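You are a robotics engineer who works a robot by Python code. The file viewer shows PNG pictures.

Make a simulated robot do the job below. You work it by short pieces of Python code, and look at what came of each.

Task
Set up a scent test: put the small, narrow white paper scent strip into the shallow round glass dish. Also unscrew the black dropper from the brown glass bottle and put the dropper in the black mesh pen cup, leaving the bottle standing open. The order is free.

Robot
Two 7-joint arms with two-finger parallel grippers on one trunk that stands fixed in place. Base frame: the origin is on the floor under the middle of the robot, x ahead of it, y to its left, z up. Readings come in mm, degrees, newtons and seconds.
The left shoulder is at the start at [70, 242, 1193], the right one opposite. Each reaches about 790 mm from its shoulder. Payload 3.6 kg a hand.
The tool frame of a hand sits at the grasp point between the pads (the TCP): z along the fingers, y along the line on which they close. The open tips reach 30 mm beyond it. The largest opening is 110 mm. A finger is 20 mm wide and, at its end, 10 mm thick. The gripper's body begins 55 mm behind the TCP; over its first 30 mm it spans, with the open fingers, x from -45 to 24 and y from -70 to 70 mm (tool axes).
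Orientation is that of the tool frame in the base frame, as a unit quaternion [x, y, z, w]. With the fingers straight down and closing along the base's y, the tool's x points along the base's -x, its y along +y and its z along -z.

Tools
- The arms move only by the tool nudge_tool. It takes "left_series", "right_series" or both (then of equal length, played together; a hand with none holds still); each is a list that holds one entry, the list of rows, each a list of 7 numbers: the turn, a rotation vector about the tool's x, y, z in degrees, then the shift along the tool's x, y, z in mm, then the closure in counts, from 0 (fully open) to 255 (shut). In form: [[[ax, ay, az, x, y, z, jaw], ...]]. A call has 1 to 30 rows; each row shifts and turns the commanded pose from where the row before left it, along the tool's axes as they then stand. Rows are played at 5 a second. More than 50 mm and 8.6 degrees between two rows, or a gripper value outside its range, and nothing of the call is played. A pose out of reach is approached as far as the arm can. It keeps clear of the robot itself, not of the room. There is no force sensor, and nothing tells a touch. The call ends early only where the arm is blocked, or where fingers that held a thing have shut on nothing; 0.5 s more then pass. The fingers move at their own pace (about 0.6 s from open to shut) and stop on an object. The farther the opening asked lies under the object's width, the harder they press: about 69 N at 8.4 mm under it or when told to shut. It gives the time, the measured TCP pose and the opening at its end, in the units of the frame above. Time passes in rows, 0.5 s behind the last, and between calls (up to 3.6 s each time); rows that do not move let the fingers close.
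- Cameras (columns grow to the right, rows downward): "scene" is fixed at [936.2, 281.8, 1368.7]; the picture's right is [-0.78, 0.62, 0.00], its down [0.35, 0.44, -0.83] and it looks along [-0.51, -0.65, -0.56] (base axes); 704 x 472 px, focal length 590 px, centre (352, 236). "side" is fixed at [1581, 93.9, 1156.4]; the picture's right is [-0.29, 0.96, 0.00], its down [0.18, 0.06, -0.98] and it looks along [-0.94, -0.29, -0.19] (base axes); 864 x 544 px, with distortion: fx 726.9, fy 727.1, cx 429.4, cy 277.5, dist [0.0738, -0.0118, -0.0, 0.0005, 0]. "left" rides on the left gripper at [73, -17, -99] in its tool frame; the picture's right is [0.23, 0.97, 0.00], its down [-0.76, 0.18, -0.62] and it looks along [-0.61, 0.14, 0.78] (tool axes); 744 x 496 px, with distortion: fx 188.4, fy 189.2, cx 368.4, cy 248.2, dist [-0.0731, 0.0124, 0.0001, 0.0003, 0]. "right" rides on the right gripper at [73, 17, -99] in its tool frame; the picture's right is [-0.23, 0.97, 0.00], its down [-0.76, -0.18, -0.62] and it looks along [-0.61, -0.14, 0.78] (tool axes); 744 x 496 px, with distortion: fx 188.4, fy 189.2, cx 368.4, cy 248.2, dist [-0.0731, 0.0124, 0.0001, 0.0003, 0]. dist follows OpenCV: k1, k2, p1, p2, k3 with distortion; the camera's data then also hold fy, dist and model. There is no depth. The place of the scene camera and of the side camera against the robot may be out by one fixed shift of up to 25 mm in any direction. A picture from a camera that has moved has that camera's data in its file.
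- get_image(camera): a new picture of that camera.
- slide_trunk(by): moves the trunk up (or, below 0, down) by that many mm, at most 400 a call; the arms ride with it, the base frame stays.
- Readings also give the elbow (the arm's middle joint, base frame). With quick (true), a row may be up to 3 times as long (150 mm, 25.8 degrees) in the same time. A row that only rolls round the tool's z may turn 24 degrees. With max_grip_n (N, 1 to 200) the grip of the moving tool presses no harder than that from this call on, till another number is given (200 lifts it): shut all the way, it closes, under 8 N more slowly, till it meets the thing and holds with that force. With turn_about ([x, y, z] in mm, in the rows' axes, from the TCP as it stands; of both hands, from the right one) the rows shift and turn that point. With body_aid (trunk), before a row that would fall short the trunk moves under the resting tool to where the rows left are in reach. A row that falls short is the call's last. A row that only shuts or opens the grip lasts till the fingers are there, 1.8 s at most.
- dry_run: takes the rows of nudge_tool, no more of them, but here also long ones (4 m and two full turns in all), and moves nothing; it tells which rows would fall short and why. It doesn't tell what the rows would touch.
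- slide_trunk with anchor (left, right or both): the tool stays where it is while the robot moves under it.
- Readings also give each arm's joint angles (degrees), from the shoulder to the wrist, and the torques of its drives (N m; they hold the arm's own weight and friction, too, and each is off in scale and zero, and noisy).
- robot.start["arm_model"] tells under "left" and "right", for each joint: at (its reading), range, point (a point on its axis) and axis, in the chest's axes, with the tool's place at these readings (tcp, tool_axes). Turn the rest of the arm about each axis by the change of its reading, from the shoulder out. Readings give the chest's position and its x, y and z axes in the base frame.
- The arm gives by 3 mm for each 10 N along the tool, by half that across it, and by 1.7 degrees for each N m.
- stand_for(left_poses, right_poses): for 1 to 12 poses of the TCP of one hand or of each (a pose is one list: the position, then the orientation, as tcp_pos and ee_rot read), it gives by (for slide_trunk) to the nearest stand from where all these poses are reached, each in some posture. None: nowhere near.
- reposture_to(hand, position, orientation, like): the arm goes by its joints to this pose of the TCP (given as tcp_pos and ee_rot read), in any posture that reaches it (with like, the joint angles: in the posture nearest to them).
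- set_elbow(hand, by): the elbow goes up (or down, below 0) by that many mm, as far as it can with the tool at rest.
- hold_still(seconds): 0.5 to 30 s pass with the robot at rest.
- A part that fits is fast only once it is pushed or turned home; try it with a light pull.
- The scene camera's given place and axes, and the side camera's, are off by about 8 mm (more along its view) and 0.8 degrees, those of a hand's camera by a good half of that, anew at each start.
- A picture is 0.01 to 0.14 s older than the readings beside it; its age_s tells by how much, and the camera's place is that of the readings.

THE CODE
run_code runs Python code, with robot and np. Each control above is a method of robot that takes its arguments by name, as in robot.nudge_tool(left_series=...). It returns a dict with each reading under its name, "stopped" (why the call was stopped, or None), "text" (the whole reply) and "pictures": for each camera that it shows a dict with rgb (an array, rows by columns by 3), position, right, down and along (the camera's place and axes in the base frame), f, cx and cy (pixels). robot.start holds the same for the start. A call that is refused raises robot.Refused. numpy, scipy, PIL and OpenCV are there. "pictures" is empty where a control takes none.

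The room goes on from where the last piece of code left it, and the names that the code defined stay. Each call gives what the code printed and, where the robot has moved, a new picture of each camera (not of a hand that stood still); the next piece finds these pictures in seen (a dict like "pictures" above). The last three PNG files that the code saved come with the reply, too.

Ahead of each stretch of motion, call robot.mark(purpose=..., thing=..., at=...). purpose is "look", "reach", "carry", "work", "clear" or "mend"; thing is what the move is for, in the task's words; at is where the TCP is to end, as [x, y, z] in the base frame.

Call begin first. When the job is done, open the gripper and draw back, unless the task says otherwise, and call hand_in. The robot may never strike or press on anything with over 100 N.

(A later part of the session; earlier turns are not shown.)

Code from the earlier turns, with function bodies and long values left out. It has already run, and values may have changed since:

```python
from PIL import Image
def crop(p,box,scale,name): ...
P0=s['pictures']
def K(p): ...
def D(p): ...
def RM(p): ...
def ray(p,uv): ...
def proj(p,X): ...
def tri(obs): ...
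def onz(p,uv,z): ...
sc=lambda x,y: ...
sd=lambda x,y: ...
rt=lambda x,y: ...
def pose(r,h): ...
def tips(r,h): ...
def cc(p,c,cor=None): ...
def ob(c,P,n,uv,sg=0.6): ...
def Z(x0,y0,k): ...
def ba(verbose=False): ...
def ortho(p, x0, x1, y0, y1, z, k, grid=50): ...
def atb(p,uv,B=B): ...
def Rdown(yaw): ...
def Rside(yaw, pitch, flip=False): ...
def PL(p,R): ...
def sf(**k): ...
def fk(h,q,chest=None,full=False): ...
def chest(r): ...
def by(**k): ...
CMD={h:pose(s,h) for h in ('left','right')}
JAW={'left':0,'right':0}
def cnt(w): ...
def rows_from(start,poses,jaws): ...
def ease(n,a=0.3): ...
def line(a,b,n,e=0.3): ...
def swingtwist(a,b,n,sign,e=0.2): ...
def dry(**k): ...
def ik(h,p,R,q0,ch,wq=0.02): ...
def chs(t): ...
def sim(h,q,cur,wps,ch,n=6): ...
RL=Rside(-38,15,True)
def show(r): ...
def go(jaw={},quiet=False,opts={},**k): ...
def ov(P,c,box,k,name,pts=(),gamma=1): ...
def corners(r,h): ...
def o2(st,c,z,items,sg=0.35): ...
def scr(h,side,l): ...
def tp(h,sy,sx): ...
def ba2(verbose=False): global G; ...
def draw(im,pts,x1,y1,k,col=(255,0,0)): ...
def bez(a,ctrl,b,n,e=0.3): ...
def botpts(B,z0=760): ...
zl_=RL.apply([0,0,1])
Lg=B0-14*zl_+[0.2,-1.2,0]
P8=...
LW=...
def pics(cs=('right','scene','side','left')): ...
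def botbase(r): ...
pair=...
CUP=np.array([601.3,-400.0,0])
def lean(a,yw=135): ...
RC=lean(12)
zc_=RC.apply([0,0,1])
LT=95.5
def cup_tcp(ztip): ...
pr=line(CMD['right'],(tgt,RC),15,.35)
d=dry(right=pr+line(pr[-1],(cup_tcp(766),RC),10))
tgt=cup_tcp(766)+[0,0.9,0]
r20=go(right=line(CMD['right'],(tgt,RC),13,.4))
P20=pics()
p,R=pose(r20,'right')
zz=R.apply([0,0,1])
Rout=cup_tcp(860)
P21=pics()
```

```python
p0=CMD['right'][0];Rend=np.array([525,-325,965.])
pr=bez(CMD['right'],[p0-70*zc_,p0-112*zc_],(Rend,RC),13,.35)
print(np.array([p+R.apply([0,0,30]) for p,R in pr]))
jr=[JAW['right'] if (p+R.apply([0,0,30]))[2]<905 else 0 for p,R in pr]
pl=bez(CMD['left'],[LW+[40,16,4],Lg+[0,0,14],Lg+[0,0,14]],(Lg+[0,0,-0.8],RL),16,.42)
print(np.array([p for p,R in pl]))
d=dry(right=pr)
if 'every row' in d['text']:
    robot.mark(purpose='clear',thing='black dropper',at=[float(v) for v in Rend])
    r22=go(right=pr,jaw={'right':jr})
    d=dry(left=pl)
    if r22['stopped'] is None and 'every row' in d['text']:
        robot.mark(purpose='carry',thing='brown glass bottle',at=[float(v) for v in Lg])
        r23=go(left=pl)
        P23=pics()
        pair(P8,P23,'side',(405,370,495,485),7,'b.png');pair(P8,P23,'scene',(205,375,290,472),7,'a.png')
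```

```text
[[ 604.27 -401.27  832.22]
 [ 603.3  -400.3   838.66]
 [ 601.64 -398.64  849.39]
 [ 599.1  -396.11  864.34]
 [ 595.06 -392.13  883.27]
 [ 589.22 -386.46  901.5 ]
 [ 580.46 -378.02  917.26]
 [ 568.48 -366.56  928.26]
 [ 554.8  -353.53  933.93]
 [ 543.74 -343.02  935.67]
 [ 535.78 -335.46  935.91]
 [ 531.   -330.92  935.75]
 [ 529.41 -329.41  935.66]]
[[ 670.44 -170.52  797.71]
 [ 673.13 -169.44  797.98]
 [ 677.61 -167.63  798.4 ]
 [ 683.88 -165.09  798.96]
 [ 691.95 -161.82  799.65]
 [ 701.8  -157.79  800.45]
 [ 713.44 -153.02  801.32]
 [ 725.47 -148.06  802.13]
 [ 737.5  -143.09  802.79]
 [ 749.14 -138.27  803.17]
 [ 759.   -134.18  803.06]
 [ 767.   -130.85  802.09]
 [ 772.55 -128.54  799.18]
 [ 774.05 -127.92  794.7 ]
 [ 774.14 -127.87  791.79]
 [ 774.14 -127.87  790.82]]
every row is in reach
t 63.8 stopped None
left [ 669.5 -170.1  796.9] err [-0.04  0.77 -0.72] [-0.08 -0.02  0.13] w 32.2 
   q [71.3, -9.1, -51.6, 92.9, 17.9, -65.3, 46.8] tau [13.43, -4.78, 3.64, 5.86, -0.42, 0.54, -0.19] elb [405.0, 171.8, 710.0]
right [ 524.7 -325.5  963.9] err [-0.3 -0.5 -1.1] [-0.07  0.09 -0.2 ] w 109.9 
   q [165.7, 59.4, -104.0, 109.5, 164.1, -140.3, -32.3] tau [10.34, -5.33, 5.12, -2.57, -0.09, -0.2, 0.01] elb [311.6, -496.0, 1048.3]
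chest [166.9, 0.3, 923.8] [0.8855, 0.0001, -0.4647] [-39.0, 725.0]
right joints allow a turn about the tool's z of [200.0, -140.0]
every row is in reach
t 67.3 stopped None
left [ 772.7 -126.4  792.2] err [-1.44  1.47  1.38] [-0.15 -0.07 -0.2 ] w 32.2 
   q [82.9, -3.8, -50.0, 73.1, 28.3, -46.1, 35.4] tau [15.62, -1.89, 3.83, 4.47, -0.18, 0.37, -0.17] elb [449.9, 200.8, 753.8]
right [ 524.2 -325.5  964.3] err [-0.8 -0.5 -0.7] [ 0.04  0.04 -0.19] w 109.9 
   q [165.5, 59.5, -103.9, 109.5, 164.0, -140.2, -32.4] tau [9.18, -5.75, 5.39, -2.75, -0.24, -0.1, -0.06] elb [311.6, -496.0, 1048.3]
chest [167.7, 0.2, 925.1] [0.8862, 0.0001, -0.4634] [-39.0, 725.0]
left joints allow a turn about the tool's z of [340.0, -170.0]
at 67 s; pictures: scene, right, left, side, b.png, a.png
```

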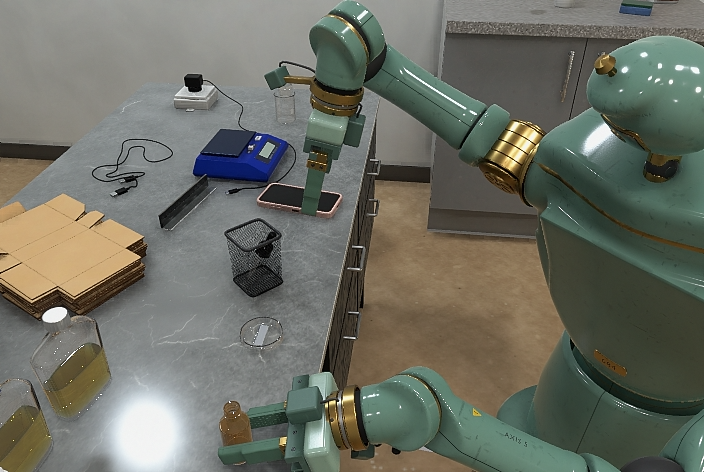

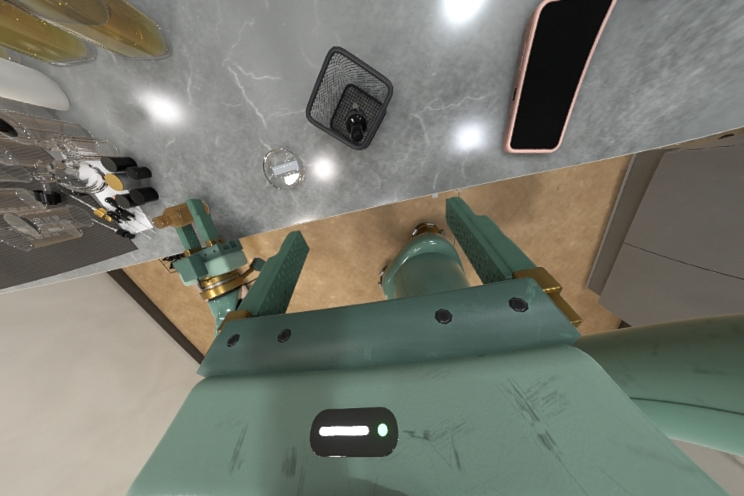

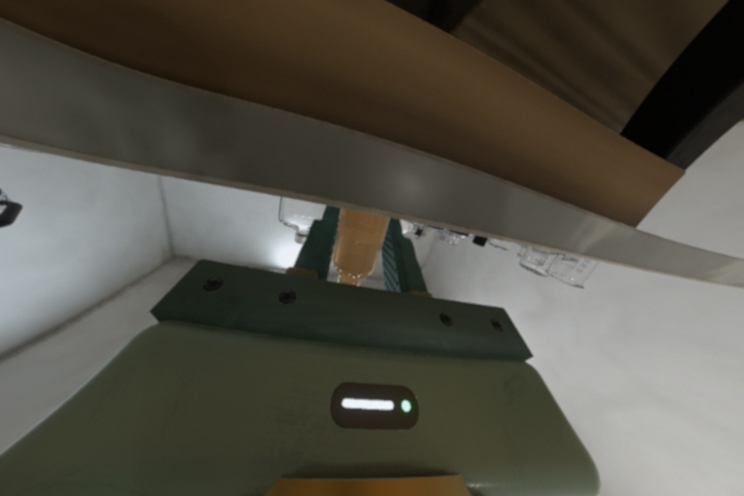

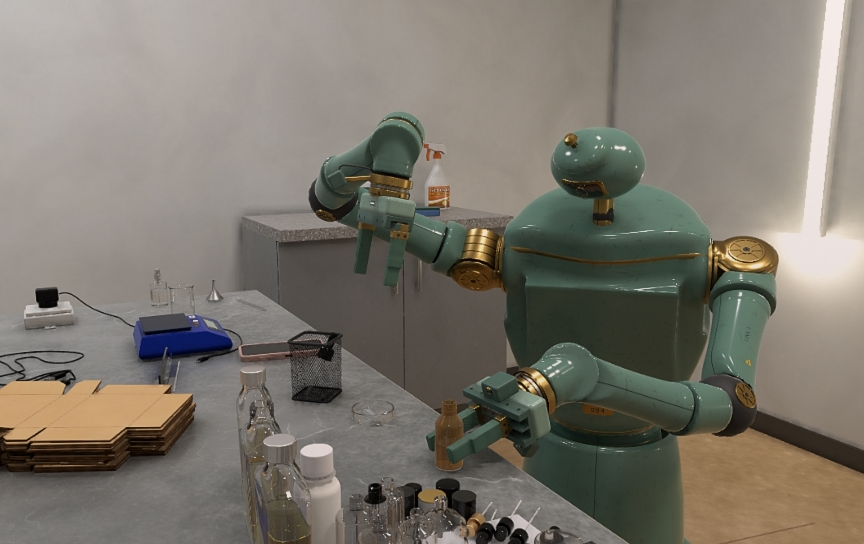

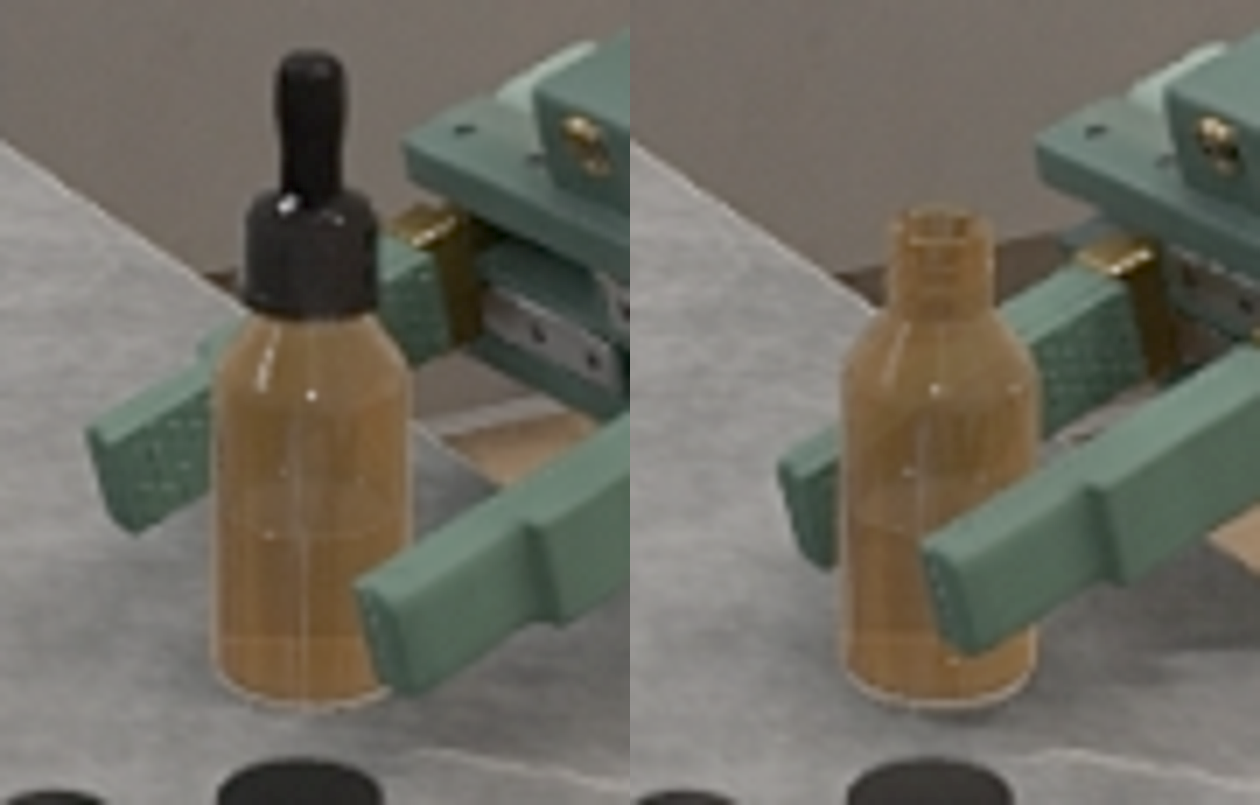

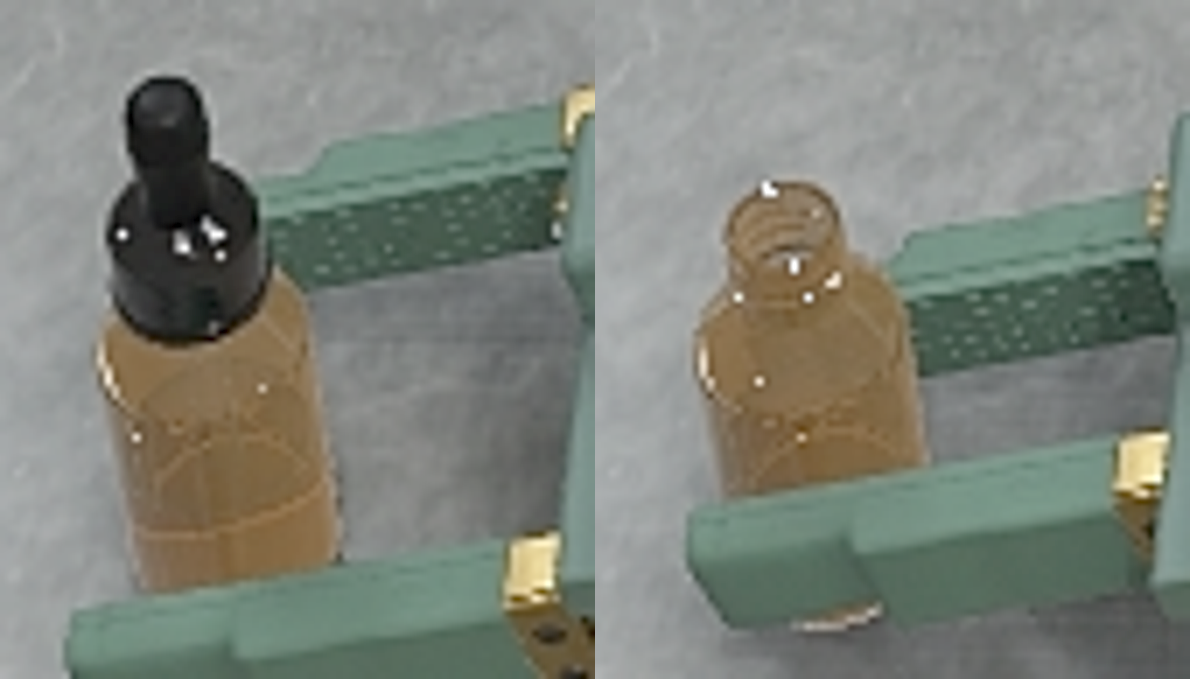

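```python
p0=CMD['left'][0];Lend=p0-140*zl_
pl=[CMD['left']]*3+line(CMD['left'],(Lend,RL),11,.35)
jl=[cnt(38),cnt(62),cnt(62)]+[cnt(62)]*4+[0]*7
d=dry(left=pl)
if 'every row' in d['text']:
    robot.mark(purpose='clear',thing='brown glass bottle',at=[float(v) for v in Lend])
    r24=go(left=pl,jaw={'left':jl})
    P24=pics()
    pair(P0,P24,'scene',(195,205,325,472),4,'a.png');pair(P0,P24,'side',(280,320,480,480),4,'b.png');ov(P24,'right',(240,30,420,210),5,'c.png')
```

```text
every row is in reach
t 71.0 stopped None
left [665.  -43.3 827.5] err [-2.58  1.32  0.44] [-0.26  0.04 -0.  ] w 109.6 
   q [71.7, 10.3, -45.2, 113.1, 36.2, -73.0, 46.6] tau [13.33, 0.02, 4.55, 4.12, -0.34, 0.38, -0.21] elb [415.8, 279.5, 705.5]
right [ 524.5 -325.5  964. ] err [-0.5 -0.5 -1. ] [ 0.08  0.15 -0.19] w 109.9 
   q [165.6, 59.5, -103.9, 109.5, 164.1, -140.3, -32.4] tau [9.88, -5.88, 5.32, -2.78, -0.18, -0.13, -0.05] elb [311.6, -496.0, 1048.3]
chest [168.1, 0.2, 924.6] [0.8857, 0.0001, -0.4642] [-39.0, 725.0]
left joints allow a turn about the tool's z of [340.0, -160.0]
at 71 s; pictures: scene, left, side, a.png, b.png, c.png
```

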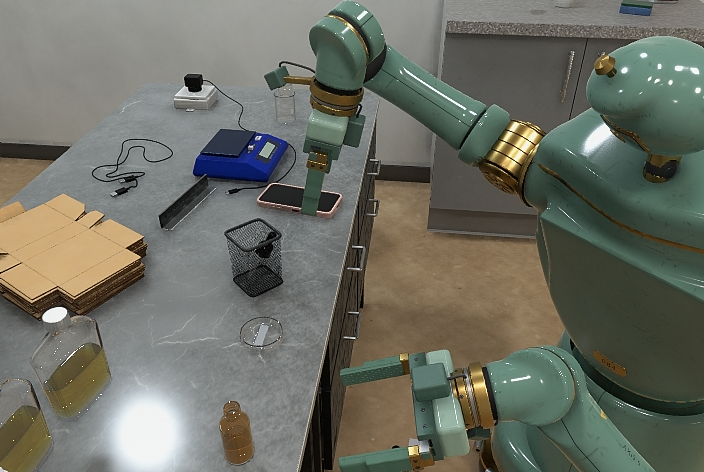

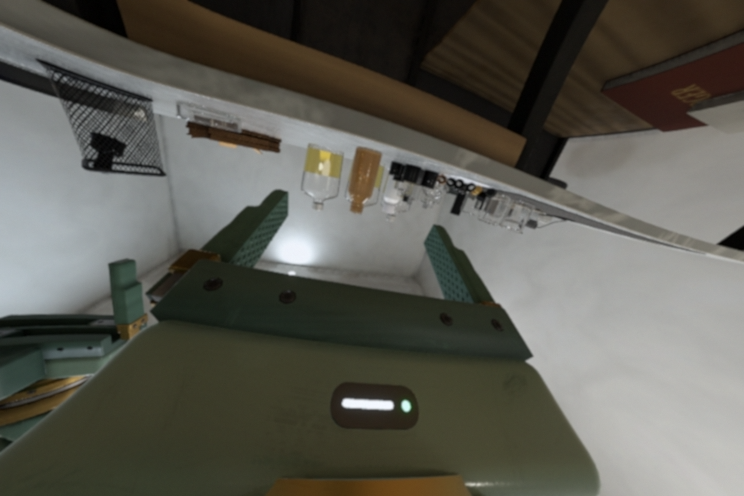

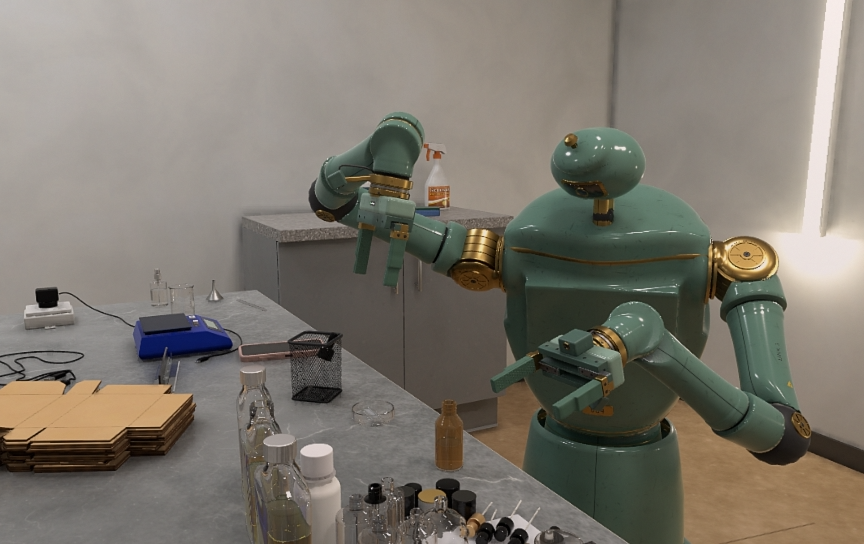

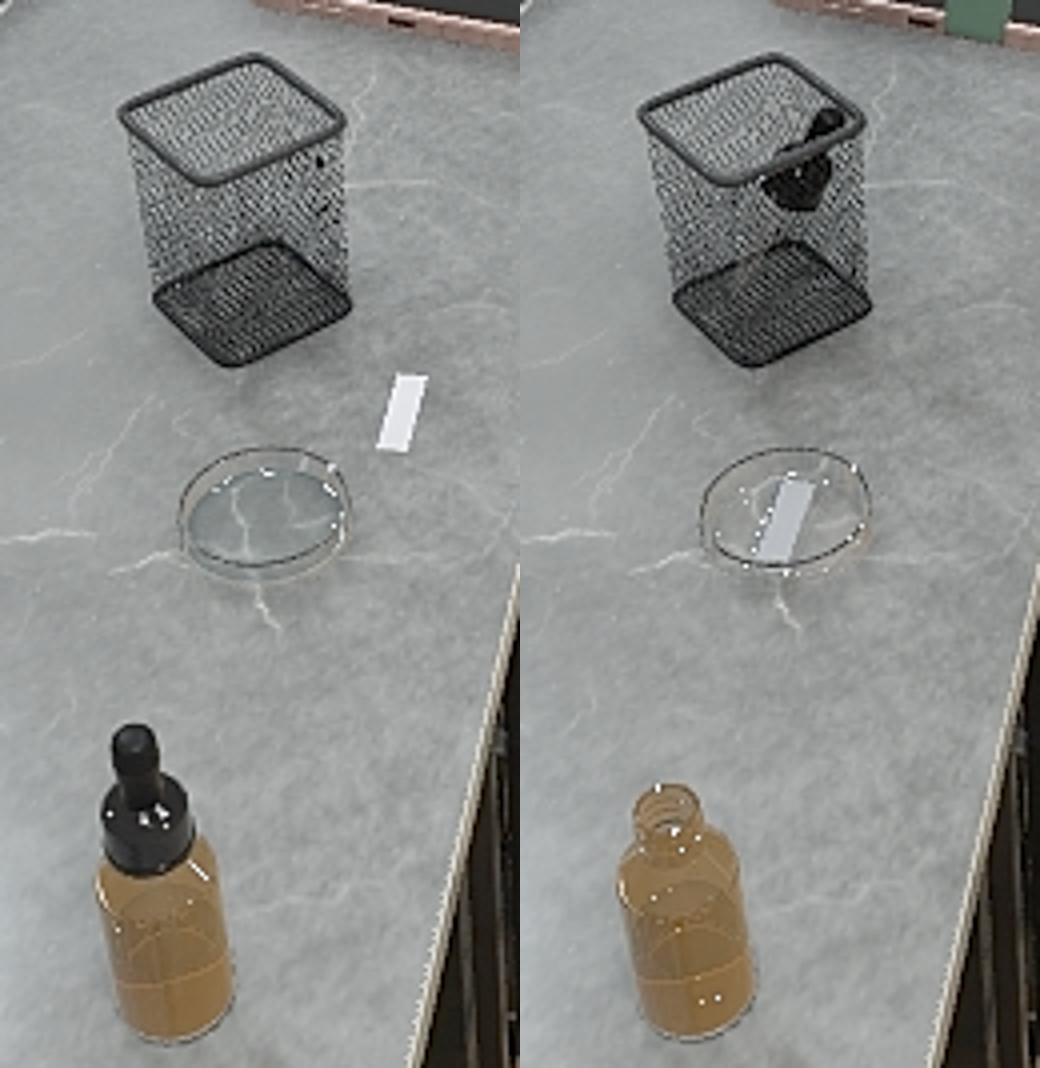

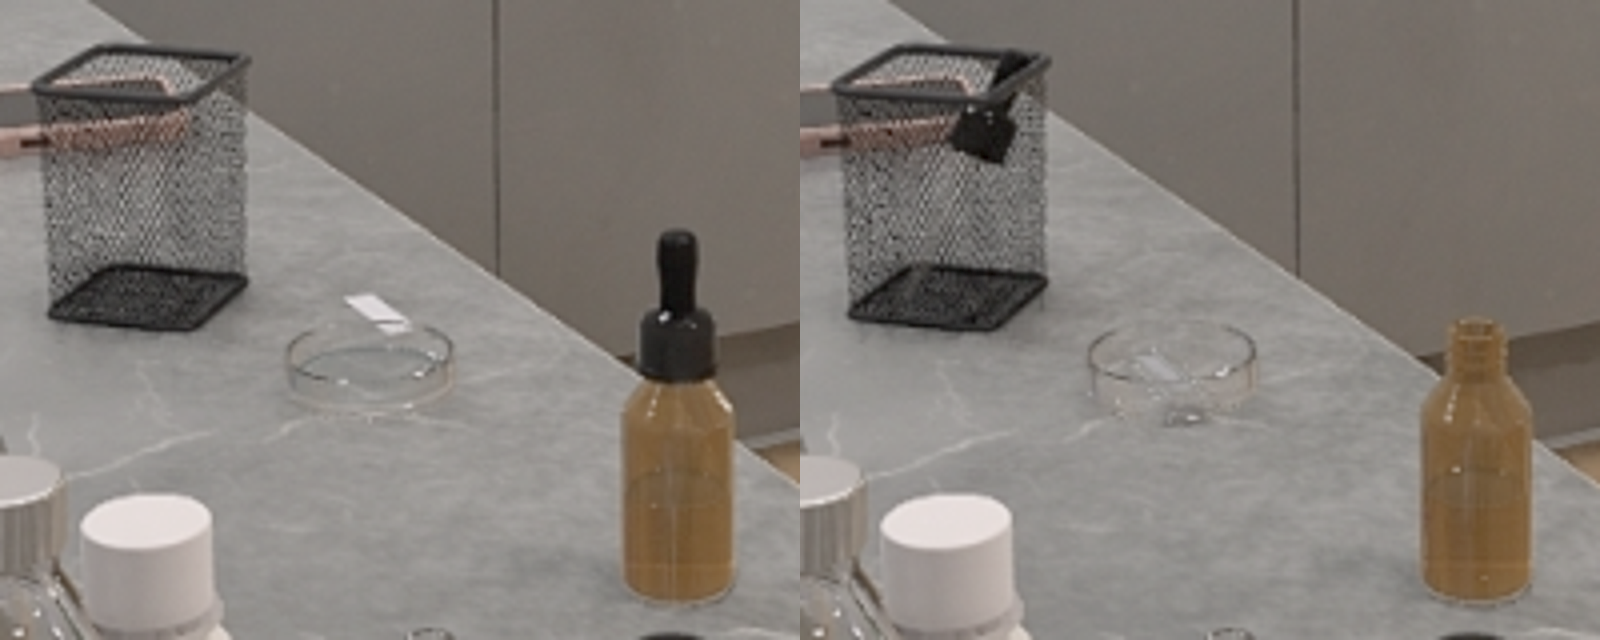

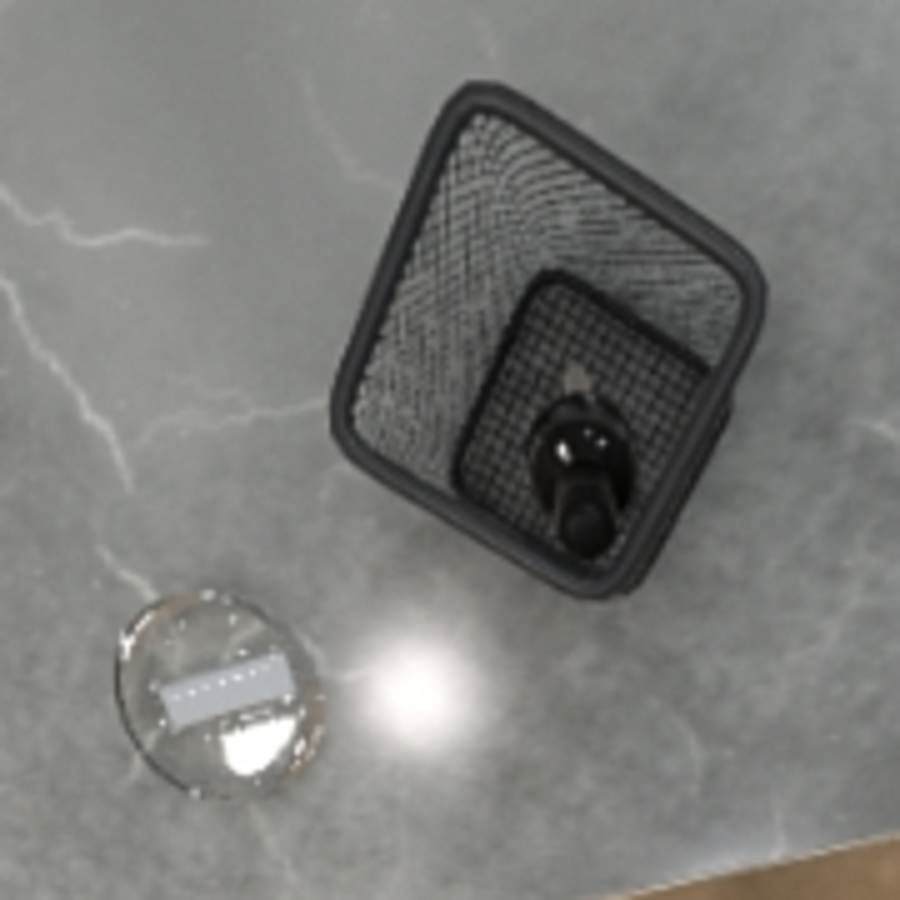

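Request:
hand_in()

```text
Handed in.
```

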